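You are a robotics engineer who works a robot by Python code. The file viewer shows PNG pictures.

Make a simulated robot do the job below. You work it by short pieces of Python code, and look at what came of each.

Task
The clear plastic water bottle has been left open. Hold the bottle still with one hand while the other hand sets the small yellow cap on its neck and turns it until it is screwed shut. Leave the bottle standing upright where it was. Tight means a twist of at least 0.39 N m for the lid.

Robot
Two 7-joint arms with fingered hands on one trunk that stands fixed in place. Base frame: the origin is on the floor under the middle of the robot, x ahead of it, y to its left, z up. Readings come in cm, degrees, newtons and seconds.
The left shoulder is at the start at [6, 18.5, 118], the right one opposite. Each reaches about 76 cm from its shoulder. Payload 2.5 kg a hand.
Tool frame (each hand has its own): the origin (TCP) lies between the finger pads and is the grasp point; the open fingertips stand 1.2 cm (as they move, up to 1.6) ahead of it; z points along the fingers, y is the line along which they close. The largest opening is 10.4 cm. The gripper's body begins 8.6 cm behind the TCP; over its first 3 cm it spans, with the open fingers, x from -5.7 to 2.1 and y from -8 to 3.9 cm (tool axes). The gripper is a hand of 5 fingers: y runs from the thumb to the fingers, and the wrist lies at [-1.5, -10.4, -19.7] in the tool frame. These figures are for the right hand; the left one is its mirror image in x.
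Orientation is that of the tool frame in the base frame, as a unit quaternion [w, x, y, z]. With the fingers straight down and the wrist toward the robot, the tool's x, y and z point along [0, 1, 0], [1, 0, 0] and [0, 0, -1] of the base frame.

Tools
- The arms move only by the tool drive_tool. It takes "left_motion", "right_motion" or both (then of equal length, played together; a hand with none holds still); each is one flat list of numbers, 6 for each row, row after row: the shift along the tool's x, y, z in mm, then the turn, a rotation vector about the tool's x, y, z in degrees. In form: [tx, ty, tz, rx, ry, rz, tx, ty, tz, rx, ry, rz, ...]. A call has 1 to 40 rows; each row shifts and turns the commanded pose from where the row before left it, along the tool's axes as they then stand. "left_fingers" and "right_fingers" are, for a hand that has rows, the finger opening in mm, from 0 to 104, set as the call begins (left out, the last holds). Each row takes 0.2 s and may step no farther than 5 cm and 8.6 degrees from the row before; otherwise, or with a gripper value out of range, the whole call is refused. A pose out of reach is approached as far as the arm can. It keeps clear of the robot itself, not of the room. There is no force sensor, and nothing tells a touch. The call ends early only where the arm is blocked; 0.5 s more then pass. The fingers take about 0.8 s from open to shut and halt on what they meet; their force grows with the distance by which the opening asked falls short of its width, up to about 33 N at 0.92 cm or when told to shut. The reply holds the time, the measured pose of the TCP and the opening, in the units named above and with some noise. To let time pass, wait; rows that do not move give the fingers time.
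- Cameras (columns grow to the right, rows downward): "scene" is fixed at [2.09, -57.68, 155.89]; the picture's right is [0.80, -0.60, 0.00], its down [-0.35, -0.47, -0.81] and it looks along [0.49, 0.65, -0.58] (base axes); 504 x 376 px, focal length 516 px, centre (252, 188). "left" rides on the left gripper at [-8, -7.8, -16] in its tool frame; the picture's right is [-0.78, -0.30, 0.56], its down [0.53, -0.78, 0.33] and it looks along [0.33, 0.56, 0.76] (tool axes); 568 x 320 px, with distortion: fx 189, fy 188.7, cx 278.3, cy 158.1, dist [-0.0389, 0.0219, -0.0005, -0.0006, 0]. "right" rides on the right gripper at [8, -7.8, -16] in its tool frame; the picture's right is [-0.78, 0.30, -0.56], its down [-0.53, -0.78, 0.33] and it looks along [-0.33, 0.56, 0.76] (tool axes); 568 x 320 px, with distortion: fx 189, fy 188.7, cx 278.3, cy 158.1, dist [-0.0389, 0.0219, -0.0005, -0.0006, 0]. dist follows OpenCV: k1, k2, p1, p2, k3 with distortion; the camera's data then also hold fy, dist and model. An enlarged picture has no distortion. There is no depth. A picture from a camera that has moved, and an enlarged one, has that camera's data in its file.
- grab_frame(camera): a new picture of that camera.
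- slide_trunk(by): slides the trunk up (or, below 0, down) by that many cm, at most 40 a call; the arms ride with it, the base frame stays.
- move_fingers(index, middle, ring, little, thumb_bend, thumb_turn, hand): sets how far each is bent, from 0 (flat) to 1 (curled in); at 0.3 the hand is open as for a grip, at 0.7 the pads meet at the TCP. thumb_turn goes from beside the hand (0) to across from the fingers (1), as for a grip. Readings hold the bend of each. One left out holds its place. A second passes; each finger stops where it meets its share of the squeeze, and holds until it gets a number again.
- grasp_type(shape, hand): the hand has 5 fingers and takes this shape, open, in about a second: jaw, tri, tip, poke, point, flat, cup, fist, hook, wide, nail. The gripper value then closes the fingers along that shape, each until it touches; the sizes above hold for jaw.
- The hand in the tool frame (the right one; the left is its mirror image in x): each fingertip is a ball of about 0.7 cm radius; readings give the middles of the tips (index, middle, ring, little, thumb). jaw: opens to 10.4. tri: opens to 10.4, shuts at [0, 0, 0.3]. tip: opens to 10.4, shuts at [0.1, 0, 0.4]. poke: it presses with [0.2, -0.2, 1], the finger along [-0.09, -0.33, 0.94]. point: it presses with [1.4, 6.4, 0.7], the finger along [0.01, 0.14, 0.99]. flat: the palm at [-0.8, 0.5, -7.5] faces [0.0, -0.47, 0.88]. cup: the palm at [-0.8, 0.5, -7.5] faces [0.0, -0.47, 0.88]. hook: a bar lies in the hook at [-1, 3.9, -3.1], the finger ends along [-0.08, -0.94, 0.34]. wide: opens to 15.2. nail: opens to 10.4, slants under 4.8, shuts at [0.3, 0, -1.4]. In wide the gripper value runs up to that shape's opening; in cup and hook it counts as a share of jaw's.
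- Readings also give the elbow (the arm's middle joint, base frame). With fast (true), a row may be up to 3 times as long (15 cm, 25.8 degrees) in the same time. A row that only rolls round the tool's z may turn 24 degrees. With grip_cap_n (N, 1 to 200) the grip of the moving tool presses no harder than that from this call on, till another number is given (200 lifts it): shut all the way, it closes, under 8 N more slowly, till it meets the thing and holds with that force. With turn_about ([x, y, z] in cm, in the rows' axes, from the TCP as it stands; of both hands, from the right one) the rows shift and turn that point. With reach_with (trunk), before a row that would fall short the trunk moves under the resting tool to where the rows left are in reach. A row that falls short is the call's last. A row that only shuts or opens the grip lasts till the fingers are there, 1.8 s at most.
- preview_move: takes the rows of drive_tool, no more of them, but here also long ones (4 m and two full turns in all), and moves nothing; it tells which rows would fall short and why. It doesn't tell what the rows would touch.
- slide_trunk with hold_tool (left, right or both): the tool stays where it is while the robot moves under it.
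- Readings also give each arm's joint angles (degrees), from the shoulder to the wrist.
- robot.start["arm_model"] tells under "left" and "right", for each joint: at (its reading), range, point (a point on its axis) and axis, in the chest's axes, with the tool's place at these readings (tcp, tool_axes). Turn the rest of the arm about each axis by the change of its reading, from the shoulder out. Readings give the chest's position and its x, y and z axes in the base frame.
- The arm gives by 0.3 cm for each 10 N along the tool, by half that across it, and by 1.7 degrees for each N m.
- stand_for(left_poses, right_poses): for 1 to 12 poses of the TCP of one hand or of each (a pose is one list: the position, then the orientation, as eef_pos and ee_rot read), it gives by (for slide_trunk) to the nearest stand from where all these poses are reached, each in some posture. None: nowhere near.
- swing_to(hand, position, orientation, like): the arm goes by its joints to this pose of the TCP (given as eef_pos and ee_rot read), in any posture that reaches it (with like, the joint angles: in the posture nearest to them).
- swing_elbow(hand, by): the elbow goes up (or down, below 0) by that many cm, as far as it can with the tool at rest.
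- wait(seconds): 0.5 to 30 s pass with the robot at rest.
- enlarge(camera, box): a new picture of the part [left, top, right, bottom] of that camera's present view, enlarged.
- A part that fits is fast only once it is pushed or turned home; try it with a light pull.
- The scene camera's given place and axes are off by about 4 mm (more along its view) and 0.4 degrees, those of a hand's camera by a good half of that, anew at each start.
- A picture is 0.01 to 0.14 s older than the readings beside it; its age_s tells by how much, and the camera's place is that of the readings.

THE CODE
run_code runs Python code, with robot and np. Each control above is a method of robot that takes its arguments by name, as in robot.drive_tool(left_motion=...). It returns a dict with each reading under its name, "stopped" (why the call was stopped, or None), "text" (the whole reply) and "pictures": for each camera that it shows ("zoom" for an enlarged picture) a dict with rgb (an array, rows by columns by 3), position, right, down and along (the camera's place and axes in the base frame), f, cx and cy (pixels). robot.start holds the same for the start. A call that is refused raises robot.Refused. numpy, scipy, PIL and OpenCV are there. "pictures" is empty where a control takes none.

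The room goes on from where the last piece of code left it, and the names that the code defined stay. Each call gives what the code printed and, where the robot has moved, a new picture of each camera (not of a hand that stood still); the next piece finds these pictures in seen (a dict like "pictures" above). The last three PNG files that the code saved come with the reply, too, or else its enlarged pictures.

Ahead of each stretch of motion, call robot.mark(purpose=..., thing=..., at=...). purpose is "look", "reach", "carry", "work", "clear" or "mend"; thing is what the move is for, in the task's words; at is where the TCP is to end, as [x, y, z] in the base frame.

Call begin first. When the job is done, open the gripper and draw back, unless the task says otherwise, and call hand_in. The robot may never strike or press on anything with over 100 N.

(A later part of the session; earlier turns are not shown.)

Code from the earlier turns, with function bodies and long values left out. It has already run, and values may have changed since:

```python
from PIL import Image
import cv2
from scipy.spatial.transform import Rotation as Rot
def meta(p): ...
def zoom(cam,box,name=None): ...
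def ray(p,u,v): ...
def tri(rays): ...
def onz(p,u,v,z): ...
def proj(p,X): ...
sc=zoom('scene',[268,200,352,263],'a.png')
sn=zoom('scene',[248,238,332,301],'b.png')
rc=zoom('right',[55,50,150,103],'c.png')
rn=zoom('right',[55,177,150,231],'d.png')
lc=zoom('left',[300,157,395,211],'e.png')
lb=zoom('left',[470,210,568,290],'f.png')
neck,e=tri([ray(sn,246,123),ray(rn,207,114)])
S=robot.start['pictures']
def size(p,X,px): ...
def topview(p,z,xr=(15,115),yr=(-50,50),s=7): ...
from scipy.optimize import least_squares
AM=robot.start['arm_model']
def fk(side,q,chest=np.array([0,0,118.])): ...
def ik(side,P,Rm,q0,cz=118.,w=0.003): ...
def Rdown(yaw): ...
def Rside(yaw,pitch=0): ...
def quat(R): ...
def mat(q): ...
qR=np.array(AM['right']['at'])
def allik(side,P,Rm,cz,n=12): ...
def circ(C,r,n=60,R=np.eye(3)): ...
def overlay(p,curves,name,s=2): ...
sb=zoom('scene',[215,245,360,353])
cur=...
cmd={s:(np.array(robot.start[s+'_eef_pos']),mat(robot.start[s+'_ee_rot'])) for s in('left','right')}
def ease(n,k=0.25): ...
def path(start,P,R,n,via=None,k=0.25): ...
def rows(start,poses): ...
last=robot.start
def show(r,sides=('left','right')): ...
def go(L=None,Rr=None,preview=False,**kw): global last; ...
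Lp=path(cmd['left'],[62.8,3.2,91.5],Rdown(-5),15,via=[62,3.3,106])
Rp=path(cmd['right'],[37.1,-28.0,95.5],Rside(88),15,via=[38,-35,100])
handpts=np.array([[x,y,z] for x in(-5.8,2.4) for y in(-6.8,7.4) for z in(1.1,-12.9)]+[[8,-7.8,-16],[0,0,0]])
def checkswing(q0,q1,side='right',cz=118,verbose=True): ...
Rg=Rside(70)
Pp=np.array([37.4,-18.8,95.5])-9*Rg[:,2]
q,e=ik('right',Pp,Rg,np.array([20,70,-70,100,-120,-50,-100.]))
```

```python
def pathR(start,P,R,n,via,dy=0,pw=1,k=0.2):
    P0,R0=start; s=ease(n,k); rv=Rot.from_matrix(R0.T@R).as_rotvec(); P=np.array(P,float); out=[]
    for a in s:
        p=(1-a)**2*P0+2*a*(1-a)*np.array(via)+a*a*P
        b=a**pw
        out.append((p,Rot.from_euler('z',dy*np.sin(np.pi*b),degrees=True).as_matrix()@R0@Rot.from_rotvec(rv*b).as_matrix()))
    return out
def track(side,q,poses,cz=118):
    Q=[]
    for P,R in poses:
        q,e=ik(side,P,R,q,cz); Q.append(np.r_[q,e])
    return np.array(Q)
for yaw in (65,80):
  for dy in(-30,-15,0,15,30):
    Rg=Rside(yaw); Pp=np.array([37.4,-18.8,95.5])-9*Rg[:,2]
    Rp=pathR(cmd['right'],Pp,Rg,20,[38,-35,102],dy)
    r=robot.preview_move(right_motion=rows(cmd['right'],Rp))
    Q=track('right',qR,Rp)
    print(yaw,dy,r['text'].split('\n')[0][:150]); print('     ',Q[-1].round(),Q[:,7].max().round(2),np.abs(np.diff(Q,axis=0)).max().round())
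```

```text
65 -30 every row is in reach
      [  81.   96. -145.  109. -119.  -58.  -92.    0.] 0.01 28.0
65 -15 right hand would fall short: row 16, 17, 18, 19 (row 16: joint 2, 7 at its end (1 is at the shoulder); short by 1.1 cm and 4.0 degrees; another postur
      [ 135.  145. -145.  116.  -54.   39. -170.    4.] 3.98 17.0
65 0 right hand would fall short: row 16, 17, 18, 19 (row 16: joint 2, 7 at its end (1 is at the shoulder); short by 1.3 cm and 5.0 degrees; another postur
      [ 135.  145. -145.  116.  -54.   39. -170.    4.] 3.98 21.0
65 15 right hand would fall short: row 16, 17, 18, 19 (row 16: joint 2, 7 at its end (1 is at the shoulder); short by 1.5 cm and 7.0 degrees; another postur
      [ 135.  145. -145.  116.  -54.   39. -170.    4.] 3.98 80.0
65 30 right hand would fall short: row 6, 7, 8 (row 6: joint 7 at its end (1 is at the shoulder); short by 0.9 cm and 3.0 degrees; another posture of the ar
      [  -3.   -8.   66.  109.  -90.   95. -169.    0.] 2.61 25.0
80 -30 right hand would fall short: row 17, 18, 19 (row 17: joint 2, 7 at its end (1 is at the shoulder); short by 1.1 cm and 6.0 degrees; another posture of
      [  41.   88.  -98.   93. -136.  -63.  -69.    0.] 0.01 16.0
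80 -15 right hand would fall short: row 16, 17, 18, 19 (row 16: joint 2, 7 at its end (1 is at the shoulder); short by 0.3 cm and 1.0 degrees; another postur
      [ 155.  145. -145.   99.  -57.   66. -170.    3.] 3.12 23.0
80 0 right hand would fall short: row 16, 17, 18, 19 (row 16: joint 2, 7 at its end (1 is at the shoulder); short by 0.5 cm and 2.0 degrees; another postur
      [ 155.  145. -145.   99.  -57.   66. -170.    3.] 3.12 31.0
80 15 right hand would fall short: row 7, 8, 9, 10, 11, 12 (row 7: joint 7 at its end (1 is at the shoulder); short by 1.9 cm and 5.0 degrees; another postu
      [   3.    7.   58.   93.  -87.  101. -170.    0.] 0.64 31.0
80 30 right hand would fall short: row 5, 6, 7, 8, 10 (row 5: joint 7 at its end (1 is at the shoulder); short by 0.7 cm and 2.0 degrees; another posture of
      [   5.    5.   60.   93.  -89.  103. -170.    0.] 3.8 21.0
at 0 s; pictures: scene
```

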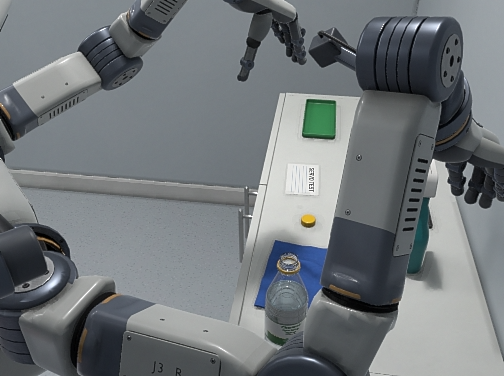

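```python
def swingcost(q0,q1,side='right',cz=118):
    md=mw=mt=99; L=0; pp=None
    for a in np.linspace(0,1,16):
        q=q0+(q1-q0)*a; p,R,pts=fk(side,q,np.array([0,0,cz]))
        H=p+handpts@R.T
        md=min(md,np.hypot(np.hypot(H[:,0]-37.4,H[:,1]+18.8),np.maximum(0,H[:,2]-106.3)).min()-3.2)
        mw=min(mw,73.5-((H[:,0]-H[:,1])*.707).max()); mt=min(mt,H[:,2].min()-85.3)
        if pp is not None: L+=np.linalg.norm(p-pp)
        pp=p
    return np.array([md,mw,mt,L])
res=[]
for yaw in(70,85):
  for back,up in((10,0),(13,3),(16,5),(12,8)):
    Rg=Rside(yaw); Pp=np.array([37.4,-18.8,95.5+up])-back*Rg[:,2]
    for seed in ([20,70,-70,100,-120,-50,-100],[-20,60,-10,100,-150,-40,-60],[-40,60,10,100,-160,-60,-40],[-20,60,-10,100,10,40,130],[20,70,-70,100,50,50,100]):
        q,e=ik('right',Pp,Rg,np.array(seed,float))
        print(yaw,back,up,q.round(),round(e,1),'elb',fk('right',q)[2][3].round(),swingcost(qR,q).round(1))
```

```text
70 10 0 [  13.   93.  -78.  103. -121.  -64.  -85.] 0.0 elb [  7. -46. 118.] [ 1.9  1.2  2.1 51.9]
70 10 0 [ -30.   95.  -38.  103. -118.  -67.  -87.] 0.0 elb [  8. -46. 118.] [ 3.1  0.9  1.8 50.5]
70 10 0 [ -58.   62.   18.  103. -162.  -45.  -56.] 0.0 elb [ -3. -43. 110.] [ 4.6 -1.5  3.7 52.9]
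70 10 0 [-29.  95. -39. 103.  62.  67.  94.] 0.0 elb [  8. -46. 118.] [-1.9  9.   4.4 40.1]
70 10 0 [ 13.  93. -78. 103.  58.  64.  95.] 0.0 elb [  7. -46. 118.] [-2.2  9.2  4.4 42. ]
70 13 3 [  13.  100.  -79.  103. -123.  -68.  -79.] 0.0 elb [  6. -45. 121.] [ 4.8 -0.   4.2 50.6]
70 13 3 [ -21.  103.  -52.  103. -115.  -75.  -83.] 0.0 elb [  9. -45. 122.] [ 5.6  0.2  3.6 49.7]
70 13 3 [ -64.   63.   27.  100. -162.  -51.  -51.] 1.1 elb [ -4. -43. 111.] [ 7.5 -2.9  6.1 52.3]
70 13 3 [-61.  55.  33. 103.   2.  47. 142.] 0.0 elb [ -6. -41. 109.] [-2.8  8.5  4.5 43.3]
70 13 3 [ 16. 100. -81. 103.  57.  68. 101.] 0.0 elb [  6. -45. 121.] [-1.1  9.1  6.9 40.2]
70 16 5 [  14.  104.  -80.  101. -124.  -73.  -74.] 0.0 elb [  5. -45. 123.] [ 7.6 -1.4  5.5 50.7]
70 16 5 [ -16.  107.  -59.  101. -116.  -81.  -78.] 0.0 elb [  9. -45. 124.] [ 8.1 -0.9  4.6 50.4]
70 16 5 [ -64.   64.   29.   94. -162.  -59.  -47.] 2.4 elb [ -3. -43. 112.] [10.4 -4.7  7.  53.4]
70 16 5 [-64.  53.  41. 100.  -2.  52. 150.] 0.0 elb [ -7. -41. 110.] [-1.8  8.4  5.3 44.3]
70 16 5 [ 17. 104. -83. 100.  55.  72. 107.] 0.0 elb [  5. -45. 123.] [ 0.   9.   8.3 39.8]
70 12 8 [  17.  109.  -78.  112. -121.  -65.  -77.] 0.0 elb [  4. -45. 125.] [ 4.3  0.6  8.4 45.4]
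70 12 8 [ -64.   61.   33.  106. -162.  -47.  -48.] 3.0 elb [ -4. -43. 111.] [ 6.2 -1.9  9.6 47.9]
70 12 8 [ -64.   61.   33.  106. -162.  -47.  -48.] 3.0 elb [ -4. -43. 111.] [ 6.2 -1.9  9.6 47.9]
70 12 8 [-64.  51.  45. 112.  -7.  42. 157.] 0.0 elb [ -8. -40. 110.] [-2.1  8.6  8.3 41.6]
70 12 8 [ 20. 109. -80. 112.  58.  64. 104.] 0.0 elb [  4. -45. 125.] [-0.8  9.2 11.4 37.2]
85 10 0 [  22.   85.  -73.   85. -147.  -66.  -59.] 0.0 elb [  8. -45. 114.] [ 4.8 -4.8  3.9 54.8]
85 10 0 [ -24.   77.  -16.   85. -162.  -61.  -48.] 0.0 elb [  5. -45. 111.] [ 5.5 -6.6  4.4 54.9]
85 10 0 [ -24.   77.  -16.   85. -162.  -61.  -48.] 0.0 elb [  5. -45. 111.] [ 5.5 -6.6  4.4 54.9]
85 10 0 [-28.  73.  -7.  85.  10.  60. 137.] 0.0 elb [  4. -44. 110.] [-2.8  8.1  2.7 38.1]
85 10 0 [ 21.  85. -72.  85.  33.  66. 121.] 0.0 elb [  8. -45. 114.] [-2.3  8.6  3.4 38.3]
85 13 3 [  21.   90.  -70.   83. -147.  -70.  -53.] 0.0 elb [  7. -45. 116.] [ 7.7 -6.2  6.8 52.7]
85 13 3 [ -31.   89.  -17.   83. -149.  -69.  -52.] 0.0 elb [  7. -45. 116.] [ 8.5 -7.1  6.8 52.2]
85 13 3 [ -42.   80.    4.   83. -162.  -65.  -44.] 0.0 elb [  5. -45. 113.] [ 8.7 -8.   7.4 53.2]
85 13 3 [-39.  75.   8.  83.   9.  64. 143.] 0.0 elb [  3. -45. 111.] [-2.6  8.   4.6 36.4]
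85 13 3 [ 21.  90. -70.  83.  33.  70. 127.] 0.0 elb [  7. -45. 116.] [-0.8  8.4  5.7 36.6]
85 16 5 [  20.   92.  -68.   78. -149.  -74.  -48.] 0.0 elb [  7. -46. 117.] [10.7 -7.8  8.8 52.3]
85 16 5 [ -25.   94.  -26.   78. -144.  -76.  -51.] 0.0 elb [  8. -45. 118.] [11.4 -8.2  8.6 51.8]
85 16 5 [ -53.   82.   16.   78. -162.  -71.  -39.] 0.0 elb [  5. -45. 115.] [11.8 -9.6  9.4 53.6]
85 16 5 [-42.  74.  16.  78.   5.  69. 149.] 0.0 elb [  3. -45. 112.] [-1.9  7.8  5.7 36.5]
85 16 5 [ 21.  92. -68.  78.  31.  74. 132.] 0.0 elb [  7. -46. 117.] [-1.4  8.3  6.7 36.1]
85 12 8 [  17.   99.  -63.   93. -144.  -66.  -52.] 0.0 elb [  6. -45. 120.] [ 7.  -5.1 11.6 47.1]
85 12 8 [ -64.   80.   31.   90. -162.  -62.  -39.] 1.1 elb [  4. -45. 115.] [ 8.3 -7.5 11.4 50.1]
85 12 8 [ -64.   80.   31.   90. -162.  -62.  -39.] 1.1 elb [  4. -45. 115.] [ 8.3 -7.5 11.4 50.1]
85 12 8 [-49.  68.  31.  93.  -4.  58. 158.] 0.0 elb [  0. -44. 111.] [-2.5  8.1  8.2 35.6]
85 12 8 [ 20.  98. -65.  93.  35.  66. 129.] 0.0 elb [  6. -45. 120.] [-0.4  8.6  9.8 33.3]
at 0 s; pictures: none, as the robot has not moved
```

```python
from scipy.optimize import minimize
def bez(q0,c1,c2,q1,s):
    s=np.asarray(s)[:,None]; return (1-s)**3*q0+3*s*(1-s)**2*c1+3*s*s*(1-s)*c2+s**3*q1
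yawR=75
Rg=Rside(yawR); B=np.array([37.4,-18.8,95.5]); Pp=B-8*Rg[:,2]
q1,e=ik('right',Pp,Rg,np.array([0,80,-55,100,-130,-50,-80.]));print(q1,e,fk('right',q1)[2][3])
ss=np.linspace(0,1,17)
def resid(x,verbose=False):
    c1=qR+(q1-qR)/3+x[:7]; c2=qR+2*(q1-qR)/3+x[7:]
    Q=bez(qR,c1,c2,q1,ss); out=[]; pp=None;Rp_=None
    lo=np.array(AM['right']['range'])[:,0]+6; hi=np.array(AM['right']['range'])[:,1]-6
    for i,q in enumerate(Q):
        p,R,pts=fk('right',q); H=p+handpts@R.T
        d=np.hypot(np.hypot(H[:,0]-37.4,H[:,1]+18.8),np.maximum(0,H[:,2]-106.3)).min()-3.2
        w=73.5-((H[:,0]-H[:,1])*.707).max(); t=H[:,2].min()-85.3
        out+=[3*max(0,(7 if i<13 else 4.5)-d),3*max(0,8-w),3*max(0,4.3-t)]
        if i>0: out+=list(np.maximum(0,lo-q)+np.maximum(0,q-hi))
        if pp is not None: out+=list(p-pp)+list(0.3*Rot.from_matrix(Rp_.T@R).as_rotvec(degrees=True))+list(0.12*(q-Q[i-1]))
        pp=p;Rp_=R
        if verbose: print(q.round(),p.round(),'z',R[:,2].round(1),'elb',pts[3].round(),round(d,1),round(w,1),round(t,1))
    return np.array(out)
sol=least_squares(resid,np.zeros(14),max_nfev=30,diff_step=None,x_scale=10); resid(sol.x,True)
c1=qR+(q1-qR)/3+sol.x[:7]; c2=qR+2*(q1-qR)/3+sol.x[7:]
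n=20
Rp=[fk('right',q)[:2] for q in bez(qR,c1,c2,q1,ease(n,0.2))]
Rp=[(p,Rot.from_matrix(R).as_matrix()) for p,R in Rp]; Rp[-1]=(Pp,Rg)
rw=np.array(rows(cmd['right'],Rp)).reshape(-1,6);print(np.linalg.norm(rw[:,:3],axis=1).round(),np.linalg.norm(rw[:,3:],axis=1).round(1))
print(track('right',qR,Rp).round())
print(robot.preview_move(right_motion=rows(cmd['right'],Rp))['text'])
```

```text
[  -2.26   90.21  -57.33  100.38 -128.12  -59.9   -78.86] 0.00046123882952233287 [  7.01 -45.5  116.38]
[  89.   61.  -31.   92. -108.  114. -162.] [ 43. -34. 122.] z [ 0.  0. -1.] elb [ 20. -42. 120.] 16.5 9.5 35.6
[  82.   71.  -31.  100. -102.  103. -156.] [ 43. -35. 120.] z [ 0.1  0.  -1. ] elb [ 16. -44. 118.] 14.8 9.3 32.9
[  76.   80.  -33.  107.  -98.   90. -150.] [ 43. -35. 118.] z [ 0.2  0.1 -1. ] elb [ 12. -45. 118.] 12.9 9.4 30.2
[  69.   88.  -35.  113.  -96.   77. -144.] [ 43. -34. 116.] z [ 0.2  0.1 -1. ] elb [  8. -45. 119.] 11.0 9.6 27.4
[  63.   96.  -38.  117.  -95.   64. -139.] [ 43. -34. 113.] z [ 0.2  0.2 -1. ] elb [  5. -45. 120.] 9.2 9.8 24.4
[  57.  103.  -42.  121.  -95.   51. -133.] [ 43. -34. 111.] z [ 0.3  0.2 -0.9] elb [  3. -45. 122.] 7.9 10.1 21.6
[  51.  109.  -46.  123.  -96.   38. -127.] [ 43. -34. 109.] z [ 0.3  0.3 -0.9] elb [  1. -45. 124.] 7.2 10.3 19.0
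[  45.  113.  -50.  124.  -98.   25. -122.] [ 42. -34. 107.] z [ 0.4  0.4 -0.9] elb [  0. -44. 125.] 7.0 10.3 16.7
[  40.  117.  -54.  125. -101.   12. -116.] [ 42. -34. 106.] z [ 0.4  0.4 -0.8] elb [ -0. -43. 127.] 7.0 10.4 14.7
[  34.  119.  -58.  124. -104.    0. -111.] [ 41. -34. 104.] z [ 0.4  0.5 -0.8] elb [  0. -43. 128.] 7.0 10.6 13.1
[  29.  120.  -61.  123. -108.  -12. -106.] [ 40. -34. 103.] z [ 0.4  0.6 -0.7] elb [  1. -43. 129.] 7.0 10.9 11.6
[  24.  119.  -63.  121. -112.  -22. -101.] [ 39. -33. 102.] z [ 0.4  0.7 -0.6] elb [  2. -43. 129.] 6.9 11.3 10.3
[  18.  117.  -65.  118. -116.  -32.  -96.] [ 38. -32. 101.] z [ 0.4  0.7 -0.5] elb [  3. -43. 128.] 6.9 12.0 9.1
[  13.  113.  -65.  115. -119.  -41.  -91.] [ 37. -31. 100.] z [ 0.3  0.8 -0.4] elb [  5. -44. 127.] 6.9 12.8 7.9
[   8.  107.  -64.  110. -123.  -49.  -87.] [ 36. -30.  98.] z [ 0.3  0.9 -0.3] elb [  6. -45. 124.] 7.0 14.0 6.7
[   3.  100.  -62.  106. -126.  -55.  -83.] [ 35. -28.  97.] z [ 0.3  0.9 -0.2] elb [  7. -45. 121.] 6.2 15.4 5.5
[  -2.   90.  -57.  100. -128.  -60.  -79.] [ 35. -27.  95.] z [0.3 1.  0. ] elb [  7. -46. 116.] 4.8 16.9 4.4
[ 2.  7. 12. 18. 23. 24. 24. 22. 19. 17. 15. 15. 16. 18. 20. 22. 19. 13.  8.  2.] [0.9 2.5 3.7 4.5 4.8 4.9 5.2 5.3 5.3 5.2 5.2 5.6 6.2 7.1 8.  8.8 8.2 6.1 3.8 1.3]
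[[  88.   62.  -31.   93. -107.  113. -161.    0.]
 [  85.   65.  -29.   97. -106.  109. -159.    0.]
 [  78.   70.  -27.  101. -103.  103. -156.    0.]
 [  70.   78.  -25.  107. -100.   93. -151.    0.]
 [  64.   88.  -29.  113.  -96.   78. -145.    0.]
 [  61.   96.  -37.  117.  -94.   64. -139.    0.]
 [  60.  102.  -44.  121.  -95.   52. -133.    0.]
 [  60.  106.  -52.  123.  -97.   41. -128.    0.]
 [  59.  110.  -59.  124.  -99.   31. -124.    0.]
 [  59.  112.  -66.  125. -100.   22. -122.    0.]
 [  59.  114.  -73.  124.  -93.   12. -128.    0.]
 [  75.  114.  -90.  123.  -74.   12. -150.    0.]
 [  95.  116. -108.  121.  -58.   17. -169.    0.]
 [ 122.  125. -127.  118.  -63.   31. -170.    0.]
 [ 140.  137. -135.  115.  -67.   47. -170.    0.]
 [ 149.  145. -138.  111.  -68.   57. -170.    0.]
 [ 149.  145. -142.  109.  -63.   57. -170.    2.]
 [ 149.  145. -145.  107.  -59.   56. -170.    2.]
 [ 147.  145. -145.  107.  -57.   56. -170.    3.]
 [ 147.  145. -145.  107.  -56.   56. -170.    3.]]
right hand would fall short: row 17, 18, 19, 20 (row 17: joint 2, 7 at its end (1 is at the shoulder); short by 1.3 cm and 6.0 degrees; another posture of the arm reaches the last pose; with reach_with the robot looks for a place from which the rows are in reach)
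right fingertips at the last pose, as now bent (base frame): [[41.0, -27.7, 96.1], [41.1, -27.7, 94.4], [41.0, -28.1, 92.7], [40.3, -29.8, 91.2], [29.6, -24.8, 95.5]]
at 0 s; pictures: scene
```

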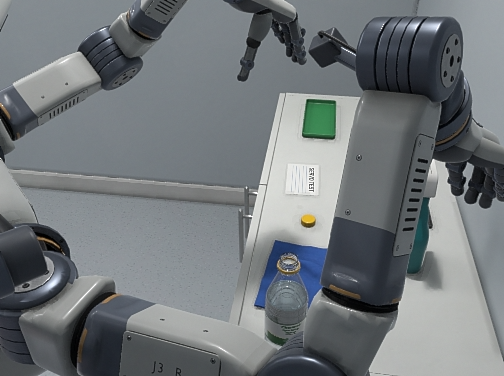

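```python
def clear(poses):
    md=mw=mt=99
    for p,R in poses[:-3]:
        H=p+handpts@R.T
        md=min(md,np.hypot(np.hypot(H[:,0]-37.4,H[:,1]+18.8),np.maximum(0,H[:,2]-106.3)).min()-3.2)
        mw=min(mw,73.5-((H[:,0]-H[:,1])*.707).max()); mt=min(mt,H[:,2].min()-85.3)
    return np.round([md,mw,mt],1)
for yaw in (60,72):
 for via in ([38,-35,102],[42,-36,98],[34,-35,100]):
  for dy in(-25,-35,-45):
    Rg=Rside(yaw); Pp=B-8*Rg[:,2]
    Rp=pathR(cmd['right'],Pp,Rg,22,via,dy)
    r=robot.preview_move(right_motion=rows(cmd['right'],Rp))
    Q=track('right',qR,Rp)
    rw=np.array(rows(cmd['right'],Rp)).reshape(-1,6)
    print(yaw,via,dy,r['text'].split('\n')[0][:40],Q[-1].round(),Q[:,1].max().round(),Q[:,6].min().round(),np.abs(np.diff(Q,axis=0)).max().round(),clear(Rp),np.linalg.norm(rw[:,3:],axis=1).max().round(1))
```

```text
60 [38, -35, 102] -25 every row is in reach [  78.   95. -145.  115. -109.  -60. -103.    0.] 132.0 -160.0 36.0 [4.2 9.3 5. ] 7.5
60 [38, -35, 102] -35 right hand would fall short: row 11, 12, [  78.   95. -145.  115. -109.  -60. -103.    0.] 140.0 -160.0 49.0 [3.2 9.3 5. ] 8.7
60 [38, -35, 102] -45 right hand would fall short: row 10, 11, [  78.   95. -145.  115. -109.  -60. -103.    0.] 145.0 -160.0 48.0 [2.4 9.3 5. ] 10.1
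60 [42, -36, 98] -25 every row is in reach [  78.   95. -145.  115. -109.  -60. -103.    0.] 131.0 -160.0 46.0 [3.5 8.7 4.5] 7.5
60 [42, -36, 98] -35 every row is in reach [  78.   95. -145.  115. -109.  -60. -103.    0.] 138.0 -160.0 68.0 [2.7 8.9 4.5] 8.7
60 [42, -36, 98] -45 right hand would fall short: row 11, 12, [ 128.  145. -145.  123.  -54.   29. -170.    4.] 145.0 -170.0 55.0 [2.  9.  4.5] 10.1
60 [34, -35, 100] -25 every row is in reach [  78.   95. -145.  115. -109.  -60. -103.    0.] 135.0 -160.0 28.0 [5.4 9.5 4.8] 7.5
60 [34, -35, 100] -35 right hand would fall short: row 10, 11, [  78.   95. -145.  115. -109.  -60. -103.    0.] 143.0 -160.0 55.0 [4.3 9.4 4.8] 8.7
60 [34, -35, 100] -45 right hand would fall short: row 9, 10,  [  78.   95. -145.  115. -109.  -60. -103.    0.] 145.0 -160.0 63.0 [3.4 9.4 4.8] 10.1
72 [38, -35, 102] -25 every row is in reach [  60.   91. -121.  104. -124.  -59.  -83.    0.] 120.0 -160.0 14.0 [5.  9.2 5. ] 7.1
72 [38, -35, 102] -35 every row is in reach [  85.   92. -145.  104. -126.  -58.  -83.    0.] 126.0 -160.0 15.0 [4.  9.2 5. ] 8.3
72 [38, -35, 102] -45 right hand would fall short: row 11, 12, [  85.   92. -145.  104. -126.  -58.  -83.    0.] 134.0 -160.0 30.0 [3.1 9.2 5. ] 9.6
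72 [42, -36, 98] -25 every row is in reach [  78.   92. -138.  104. -125.  -59.  -83.    0.] 115.0 -161.0 15.0 [4.5 8.4 4.6] 7.1
72 [42, -36, 98] -35 every row is in reach [  85.   92. -145.  104. -126.  -58.  -83.    0.] 124.0 -160.0 22.0 [3.6 8.6 4.6] 8.3
72 [42, -36, 98] -45 every row is in reach [  85.   92. -145.  104. -126.  -58.  -83.    0.] 132.0 -160.0 39.0 [2.8 8.8 4.6] 9.6
72 [34, -35, 100] -25 every row is in reach [  56.   91. -117.  104. -124.  -59.  -84.    0.] 124.0 -160.0 15.0 [5.7 9.4 4.8] 7.1
72 [34, -35, 100] -35 every row is in reach [  85.   92. -145.  104. -126.  -58.  -83.    0.] 130.0 -160.0 14.0 [5.  9.4 4.8] 8.3
72 [34, -35, 100] -45 right hand would fall short: row 10, 11, [  85.   92. -145.  104. -126.  -58.  -83.    0.] 137.0 -160.0 30.0 [4.  9.4 4.8] 9.6
at 0 s; pictures: scene
```

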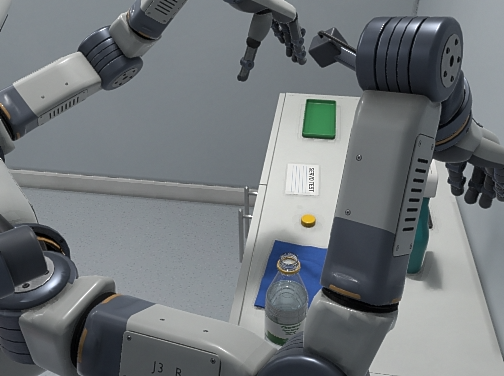

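```python
yawR=72; Rg=Rside(yawR); Pp=B-8*Rg[:,2]
Rp=pathR(cmd['right'],Pp,Rg,22,[40,-36,100],-28)
Lp=path(cmd['left'],[62.8,3.2,91.0],Rdown(-5),22,via=[62,3.3,106])
fin=path(Rp[-1],B+0.7*Rg[:,2],Rg,6)
t1=robot.preview_move(right_motion=rows(cmd['right'],Rp+fin))['text']; print(t1, clear(Rp))
t2=go(Lp,Rp,preview=True)['text']
if t1.startswith('every row') and t2.startswith('every row'):
    robot.mark(purpose='reach',thing='small yellow cap (left hand) and water bottle (right hand)',at=[62.8,3.2,91.0])
    r=robot.grasp_type(shape='tri',hand='left'); print(r['left_fingertips'],r['left_bend'])
    r=go(Lp,Rp,left_fingers=52,right_fingers=104); print(r['left_fingertips'],r['left_bend'])
```

```text
every row is in reach
right fingertips at the last pose, as now bent (base frame): [[43.2, -19.6, 96.1], [43.3, -19.6, 94.4], [43.2, -20.0, 92.7], [42.4, -21.7, 91.2], [32.0, -16.1, 95.5]] [4.6 8.8 4.8]
every row is in reach
left fingertips at the last pose, as now bent (base frame): [[68.6, 2.1, 90.7], [68.8, 3.8, 90.6], [69.1, 5.5, 91.0], [68.9, 7.0, 92.9], [57.0, 3.7, 90.8]]
right fingertips at the last pose, as now bent (base frame): [[40.5, -27.9, 96.1], [40.6, -27.8, 94.4], [40.5, -28.2, 92.7], [39.7, -30.0, 91.2], [29.3, -24.4, 95.5]]
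[[-0.93, 5.82, 0.28], [0.87, 5.93, 0.4], [2.5, -0.78, -4.94], [3.75, -0.81, -5.53], [0.06, -5.91, 0.18]] [0.31, 0.3, 0.92, 0.92, 0.3, 0.97]
t 5.7 stopped None
left [62.91  3.23 91.01] err [0.11 0.03 0.01] rot err [-0.32  0.01  0.22] w 5.15 q [70.8, 9.7, -68.4, 54.6, 41.0, -63.5, 40.9] elbow [31.71, 21.19, 110.2]
right [ 35.12 -26.22  95.57] err [0.19 0.19 0.07] rot err [-0.31 -0.12 -0.12] w 10.36 q [84.7, 91.1, -146.0, 103.1, -124.4, -59.2, -83.9] elbow [6.22, -45.34, 116.79]
chest [0.05, -0.12, 118.39]
["left joints allow a turn about the tool's z of: [40.0, -40.0]", "right joints allow a turn about the tool's z of: [40.0, -80.0]"]
[[-0.96, 3.34, 0.46], [0.92, 3.3, 0.42], [2.51, -0.68, -5.62], [3.62, -0.78, -6.21], [0.04, -3.4, 0.37]] [0.5, 0.5, 0.95, 0.96, 0.51, 1.0]
at 6 s; pictures: scene, right, left
```

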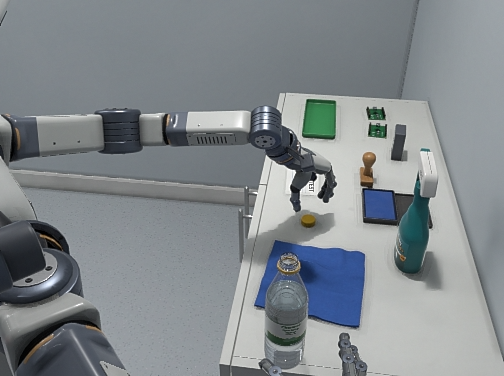

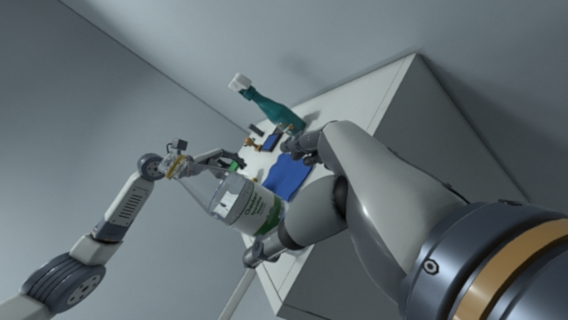

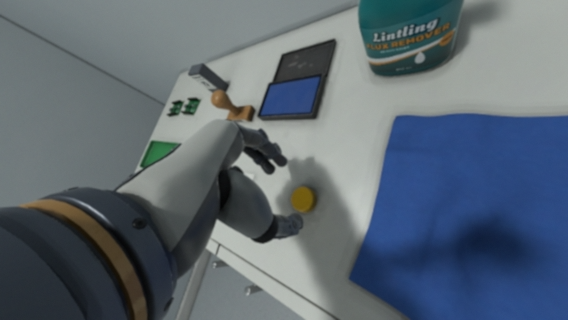

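```python
lc2=zoom('left',[250,150,350,245],'a.png')
sc2=zoom('scene',[272,175,356,238],'b.png')
rb2=zoom('right',[150,130,310,260],'c.png')
for p in (lc2,sc2,rb2): print(meta(p))
```

```text
{'position': array([ 54.52,  -4.04, 107.02]), 'right': array([-0.36, -0.75, -0.55]), 'down': array([-0.73,  0.59, -0.33]), 'along': array([ 0.58,  0.29, -0.76]), 'f': 626.3, 'cx': 210.9, 'cy': 26.9, 'age_s': 0.045}
{'position': array([  2.09, -57.68, 155.89]), 'right': array([ 0.8, -0.6,  0. ]), 'down': array([-0.35, -0.47, -0.81]), 'along': array([ 0.49,  0.65, -0.58]), 'f': 3082.8, 'cx': -118.0, 'cy': 77.6, 'age_s': 0.042}
{'position': array([ 22.54, -39.12, 103.53]), 'right': array([ 0.11, -0.62, -0.77]), 'down': array([-0.63,  0.56, -0.54]), 'along': array([ 0.77,  0.55, -0.34]), 'f': 455.8, 'cx': 402.4, 'cy': 68.5, 'age_s': 0.019}
at 6 s; pictures: a.png, b.png, c.png
```

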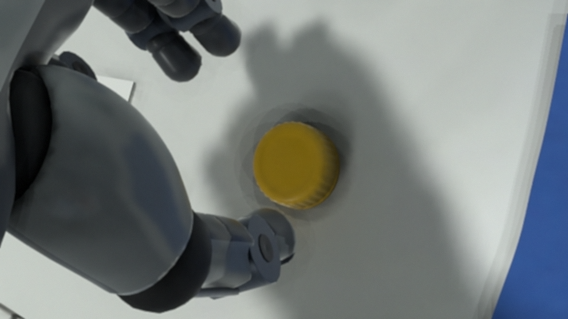

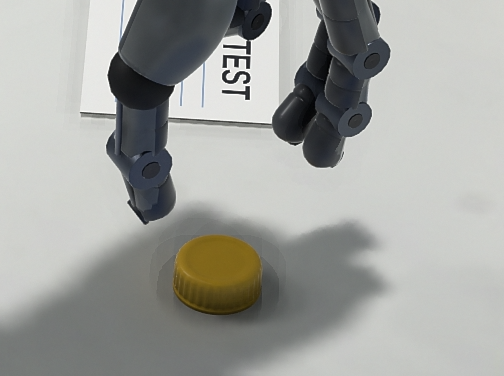

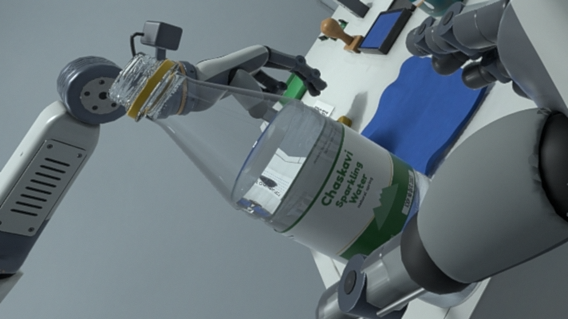

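```python
def tips(r,s): return np.array(r[s+'_eef_pos'])+np.array(r[s+'_fingertips'])@mat(r[s+'_ee_rot']).T
def ball(p,C,r=0.7):
    d=np.array(C)-p['position']; d/=np.linalg.norm(d); a=np.cross(d,[0,0,1.]);a/=np.linalg.norm(a); return circ(C,r,R=np.stack([a,np.cross(d,a),d],1))
print(tri([ray(lc2,289,162),ray(sc2,218,260)]), tri([ray(lc2,289,162),ray(lc,263,153)]),tri([ray(lc2,289,162),ray(rc,234,136)]))
cap2,e=tri([ray(lc2,289,162),ray(sc2,218,260),ray(rc,234,136),ray(lc,263,153)]);print(cap2,e)
T=tips(last,'left');print(T)
for p,nm in((lc2,'a.png'),(sc2,'b.png')):
    overlay(p,[(ball(p,T[i]),(0,255,0)) for i in(0,1,4)]+[(circ(cap2,1.5),(255,0,0)),(circ(cap2-[0,0,1.3],1.58),(255,0,0))],nm)
TR=tips(last,'right')
overlay(rb2,[(ball(rb2,TR[i]),(0,255,0)) for i in range(5)]+cur,'c.png')
```

```text
(array([63.02,  3.34, 86.41]), [0.15, 0.15]) (array([63.28,  3.33, 86.16]), [0.04, 0.04]) (array([62.45,  3.02, 87.38]), [0.29, 0.29])
[62.94  3.37 86.51] [0.22, 0.11, 0.39, 0.27]
[[66.16  1.99 90.56]
 [66.28  3.87 90.59]
 [62.44  5.82 96.62]
 [62.44  6.94 97.2 ]
 [59.53  3.55 90.64]]
at 6 s; pictures: a.png, b.png, c.png
```

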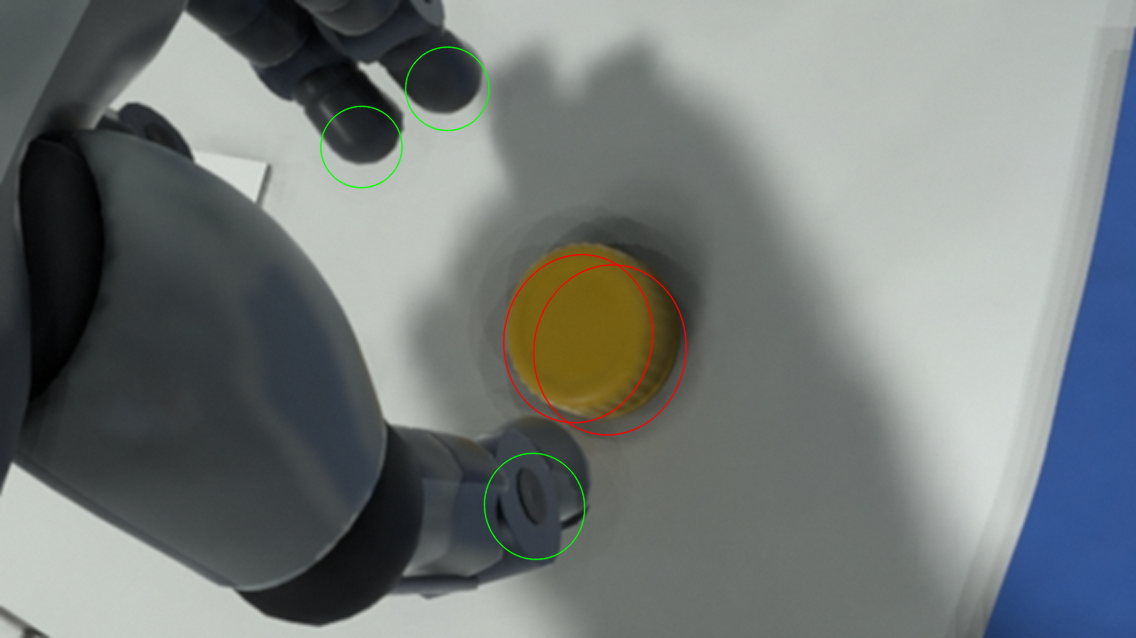

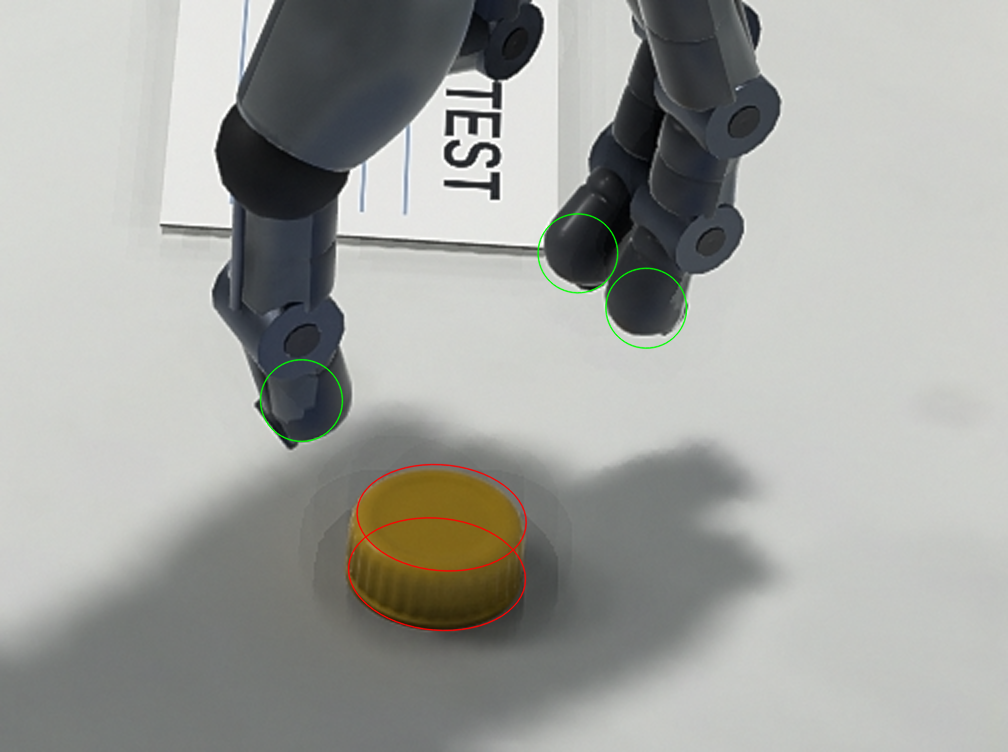

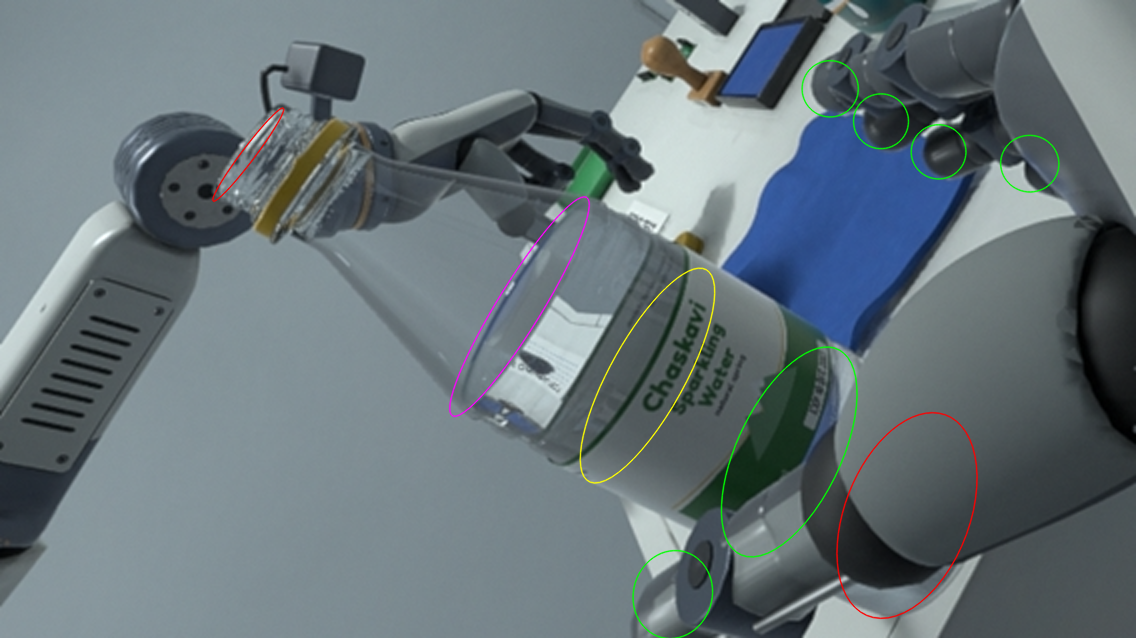

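```python
rn2=zoom('right',[145,142,215,192],'a.png')
sn2=zoom('scene',[248,238,332,301],'b.png')
sr2=zoom('scene',[255,305,365,376],'c.png')
```

```text
at 6 s; pictures: a.png, b.png, c.png
```

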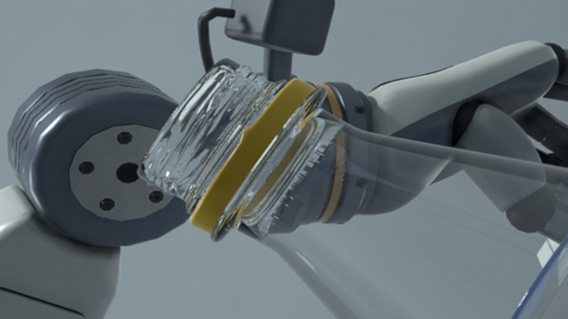

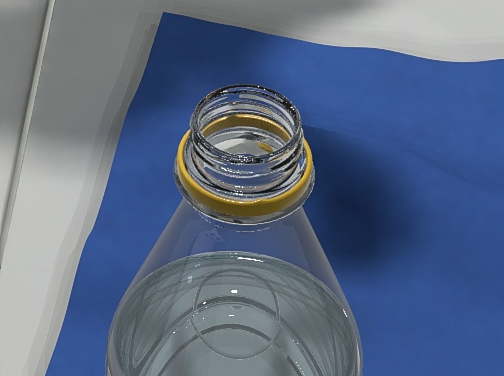

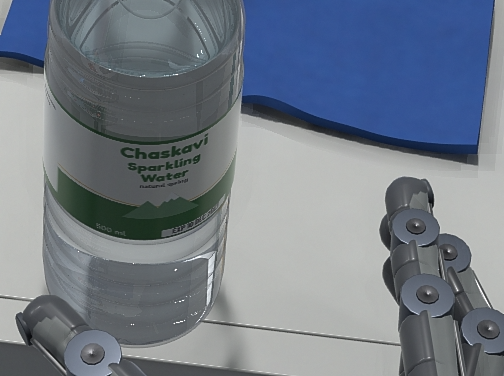

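```python
def corr(p,x):
    A=np.stack([p['right'],p['down'],p['along']],1); q=dict(p)
    q['position']=p['position']+A@x[:3]; A2=A@Rot.from_rotvec(np.radians(x[3:6])).as_matrix()
    q['right'],q['down'],q['along']=A2.T; return q
cams=['scene','left','right']
obs=[('scene',sc,'cap',241.5,111,.03),('right',rc,'cap',234,136,.1),('left',lc,'cap',263,153,.1),('left',lc2,'cap',289,162,.06),
 ('scene',sn,'neck',246,123,.03),('right',rn,'neck',207,114,.07),('right',rn2,'neck',181,120,.07),
 ('scene',sc,'c1',44,239,.05),('right',rc,'c1',31,294,.12),('left',lb,'c2',132,192,.15),('right',rn,'c2',32,17,.12),('scene',S['scene'],'c2',254.5,305,.15),
 ('left',lc2,T[0],221,37.5,.1),('left',lc2,T[1],181,62,.1),('scene',sc2,T[0],322.5,147.5,.1),('scene',sc2,T[1],290.5,123.5,.1),
 ('scene',sr2,TR[0],409,198,.12),('right',rb2,TR[1],443,61.5,.12),('right',rb2,TR[2],472,76,.12)]
P0={'cap':cap2,'neck':neck,'c1':np.array([53.3,3,85.7]),'c2':np.array([39.6,-8.2,85.7])}
def BA(obs,P0):
    names=list(P0)
    sig=np.r_[.4,.4,.6,.4,.4,.4,[.25]*6,[.25]*6]
    def f(x):
        out=list(x[:18]/sig)
        for c,p,X,u,v,s in obs:
            if isinstance(X,str): X=x[18+3*names.index(X):][:3]
            q=corr(p,x[6*cams.index(c):][:6]); dep=np.linalg.norm(X-q['position'])
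            out+=list((proj(q,X)[0]-[u,v])*dep/p['f']/s)
        return np.array(out)
    s=least_squares(f,np.r_[np.zeros(18),np.concatenate([P0[n] for n in names])])
    C=np.linalg.inv(s.jac.T@s.jac); sd=np.sqrt(np.diag(C))
    print(s.x[:18].reshape(3,6)); print(s.fun[18:].reshape(-1,2).T.round(1))
    for i,n in enumerate(names): print(n,s.x[18+3*i:][:3],sd[18+3*i:][:3])
    return {c:s.x[6*i:6*i+6] for i,c in enumerate(cams)},{n:s.x[18+3*i:][:3] for i,n in enumerate(names)}
CX,PT=BA(obs,P0)
c=PT['cap'];nk=PT['neck']
overlay(corr(sc,CX['scene']),[(circ(c,1.45),(255,0,0)),(circ(c-[0,0,1.3],1.58),(255,0,0))],'a.png')
overlay(corr(sr2,CX['scene']),[(circ([nk[0],nk[1],z],3.2),(255,0,0)) for z in(85.2,90.3,95.5)],'b.png')
overlay(corr(rn2,CX['right']),[(circ(nk-[0,0,d],r_),(255,0,0)) for d,r_ in((0,1.25),(1.3,1.55),(1.7,1.58))],'c.png')
```

```text
[[-0.17 -0.18  0.57 -0.16  0.12  0.06]
 [ 0.01  0.24 -0.12 -0.15  0.04  0.  ]
 [-0.13  0.01  0.44  0.11  0.14 -0.02]]
[[ 0.2 -0.1  0.  -0.1 -0.1  0.5 -0.4 -0.   0.   0.1  0.1 -0.4  0.5 -0.4  0.4 -0.5  0.1 -0.3 -0.2]
 [ 0.   0.   0.1  0.2  0.  -0.2  0.5 -0.   0.  -0.  -0.1  0.  -0.8  0.8  0.9 -0.4 -0.9 -0.3  0.1]]
cap [62.87  3.42 86.28] [0.15 0.14 0.21]
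neck [ 37.52 -18.84 106.23] [0.08 0.06 0.08]
c1 [53.48  2.95 85.59] [0.21 0.25 0.34]
c2 [39.6  -8.3  85.82] [0.1  0.14 0.3 ]
at 6 s; pictures: a.png, b.png, c.png
```

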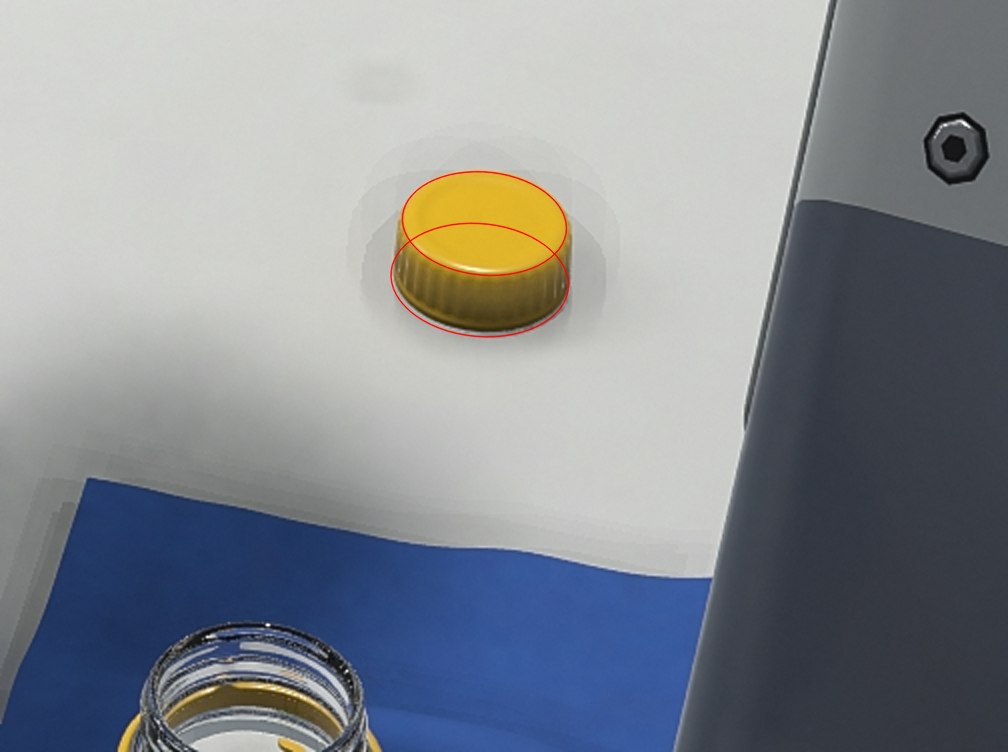

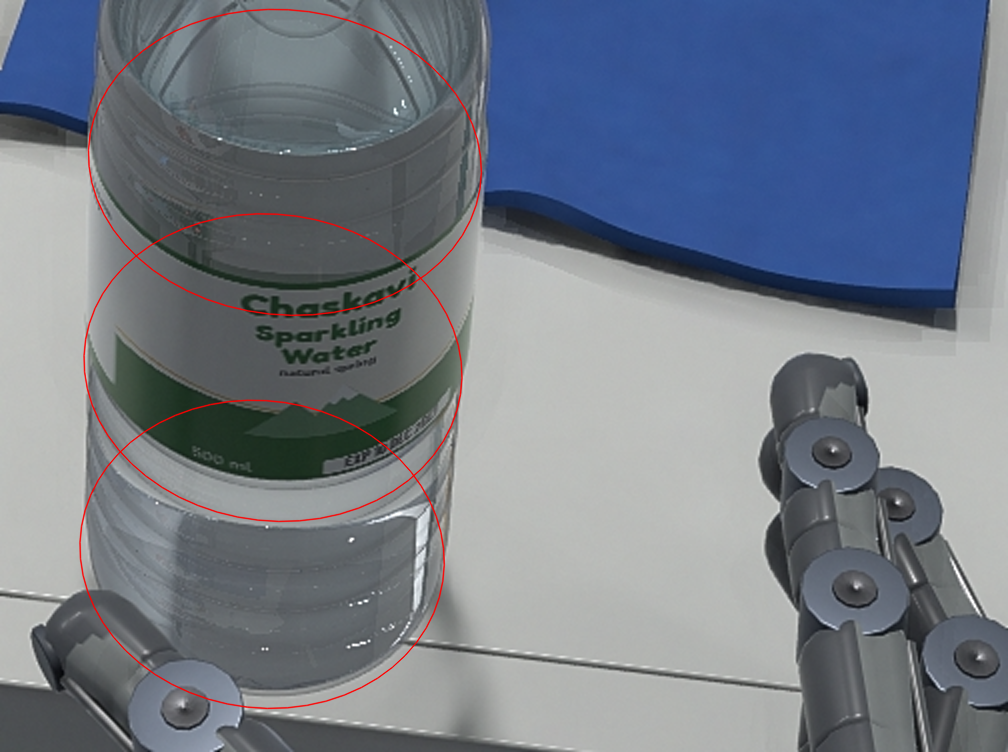

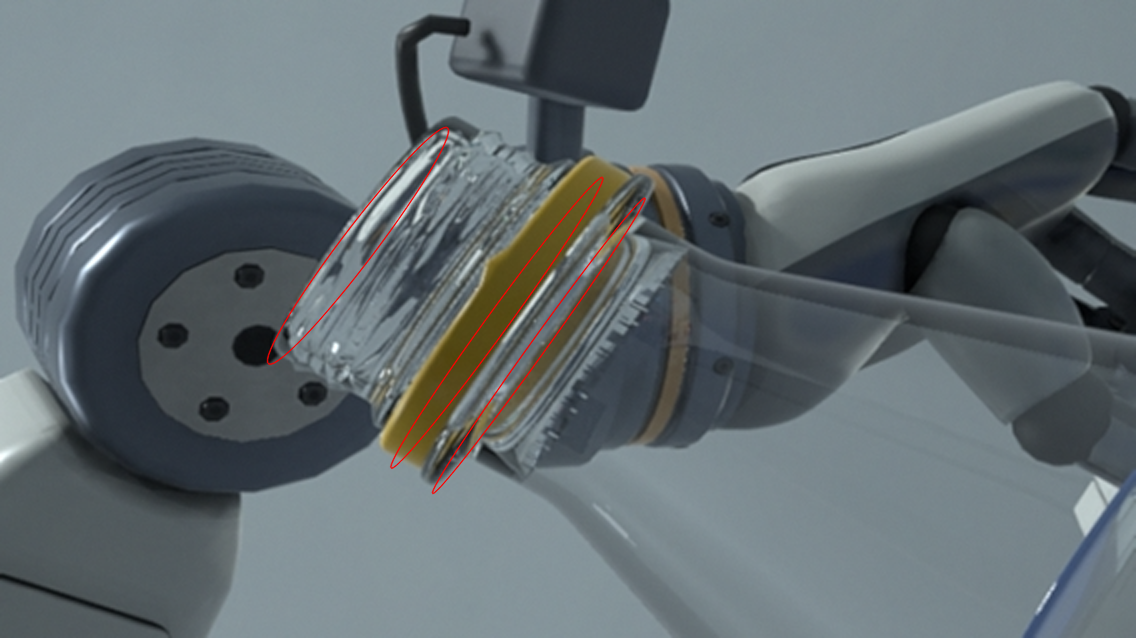

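```python
B=np.array([37.52,-18.84,95.5])
Lp=path(cmd['left'],[62.87,3.38,86.40],Rdown(-5),7)
Rp=path(cmd['right'],B+0.2*Rg[:,2]-[0.12,0.12,0.05],Rg,7)
t=go(Lp,Rp,preview=True)['text']
if t.startswith('every row'):
    robot.mark(purpose='reach',thing='small yellow cap (left hand) and water bottle (right hand)',at=[62.9,3.4,86.4])
    r=go(Lp,Rp); print(r['left_fingertips'],r['left_bend'])
    lc3=zoom('left',[235,125,335,220],'a.png'); sc3=zoom('scene',[268,185,352,248],'b.png'); sr3=zoom('scene',[235,270,345,376],'c.png')
```

```text
every row is in reach
left fingertips at the last pose, as now bent (base frame): [[66.1, 2.2, 86.0], [66.3, 4.0, 86.0], [62.4, 6.0, 92.0], [62.4, 7.1, 92.6], [59.5, 3.7, 86.1]]
right fingertips at the last pose, as now bent (base frame): [[43.0, -20.3, 96.0], [43.2, -20.2, 94.3], [43.0, -20.6, 92.6], [42.3, -22.3, 91.1], [31.9, -16.7, 95.4]]
t 7.5 stopped None
left [63.05  3.45 86.33] err [ 0.18  0.07 -0.07] rot err [-0.16  0.01 -0.11] w 5.15 q [67.2, 8.0, -69.7, 49.3, 39.6, -57.0, 40.1] elbow [31.08, 20.5, 108.03]
right [ 37.55 -18.67  95.47] err [0.09 0.1  0.02] rot err [-0.18 -0.03 -0.12] w 10.36 q [69.7, 82.1, -129.9, 112.9, -107.9, -52.7, -102.2] elbow [10.35, -44.96, 115.24]
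chest [0.04, -0.0, 118.04]
["left joints allow a turn about the tool's z of: [40.0, -40.0]", "right joints allow a turn about the tool's z of: [30.0, -120.0]"]
[[-0.96, 3.34, 0.46], [0.92, 3.3, 0.42], [2.51, -0.68, -5.62], [3.62, -0.78, -6.21], [0.04, -3.4, 0.37]] [0.5, 0.5, 0.95, 0.96, 0.51, 1.0]
at 8 s; pictures: scene, right, left, a.png, b.png, c.png
```

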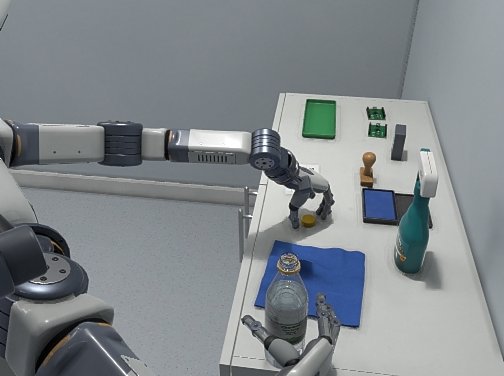

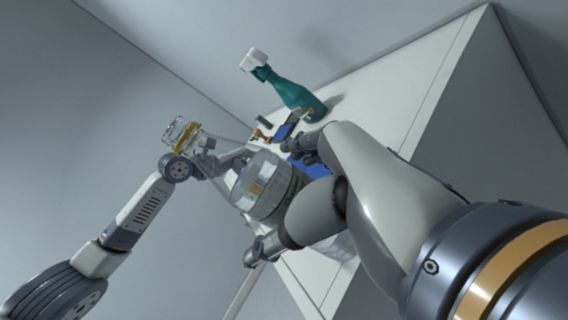

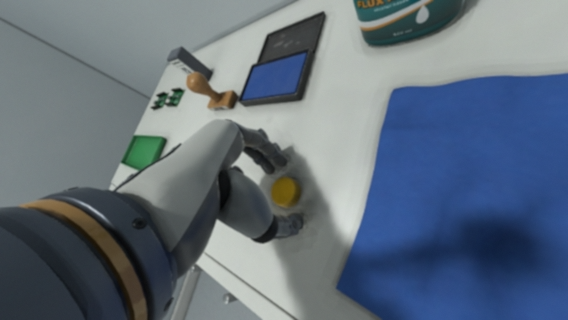

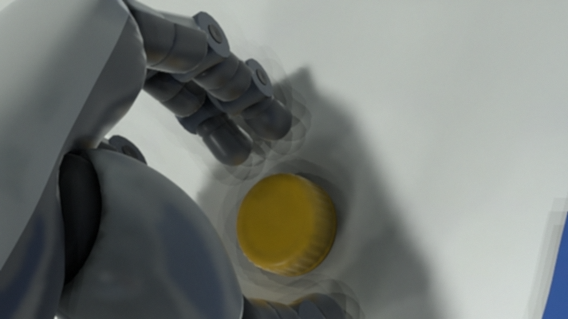

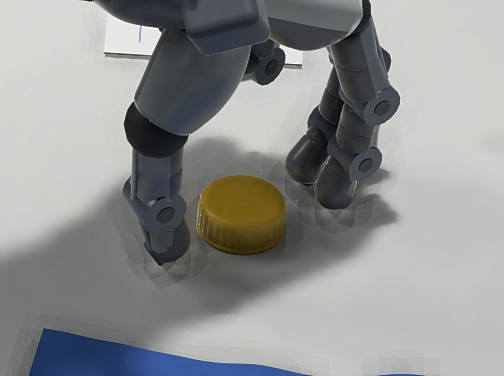

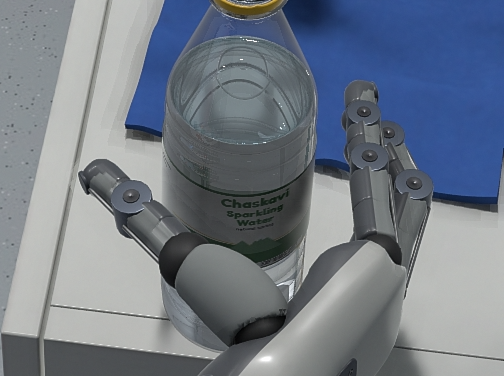

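```python
robot.mark(purpose='reach',thing='grip the small yellow cap and hold the water bottle',at=[63.0,3.4,86.4])
r=go([cmd['left']],[cmd['right']],left_fingers=0,right_fingers=0,grip_cap_n=18)
for s in('left','right'): print(r[s+'_fingertips'],r[s+'_bend'])
lc4=zoom('left',[245,145,335,235],'a.png'); sc4=zoom('scene',[268,185,352,248],'b.png'); sr4=zoom('scene',[225,245,355,376],'c.png')
```

```text
t 9.6 stopped None
left [63.04  3.45 86.35] err [ 0.17  0.07 -0.05] rot err [-0.16  0.01 -0.11] w 2.37 q [67.2, 8.0, -69.7, 49.3, 39.6, -57.0, 40.1] elbow [31.08, 20.5, 108.03]
right [ 37.53 -18.68  95.45] err [0.07 0.09 0.  ] rot err [-0.26 -0.19  0.05] w 5.58 q [69.7, 82.1, -130.0, 112.8, -108.0, -52.7, -102.2] elbow [10.48, -45.1, 115.03]
chest [0.03, -0.0, 118.04]
["left joints allow a turn about the tool's z of: [40.0, -40.0]", "right joints allow a turn about the tool's z of: [30.0, -120.0]"]
[[-0.91, 1.73, 0.41], [0.81, 1.92, 0.4], [2.48, -0.8, -6.15], [3.59, -0.8, -6.73], [-0.03, -1.98, 0.27]] [0.62, 0.61, 0.99, 1.0, 0.6, 1.0]
[[0.64, 3.54, 0.31], [-1.1, 3.66, 0.42], [-2.81, 3.74, -0.01], [-4.21, 3.4, -1.27], [0.01, -3.52, 0.33]] [0.48, 0.48, 0.48, 0.51, 0.49, 1.0]
at 10 s; pictures: scene, right, left, a.png, b.png, c.png
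```

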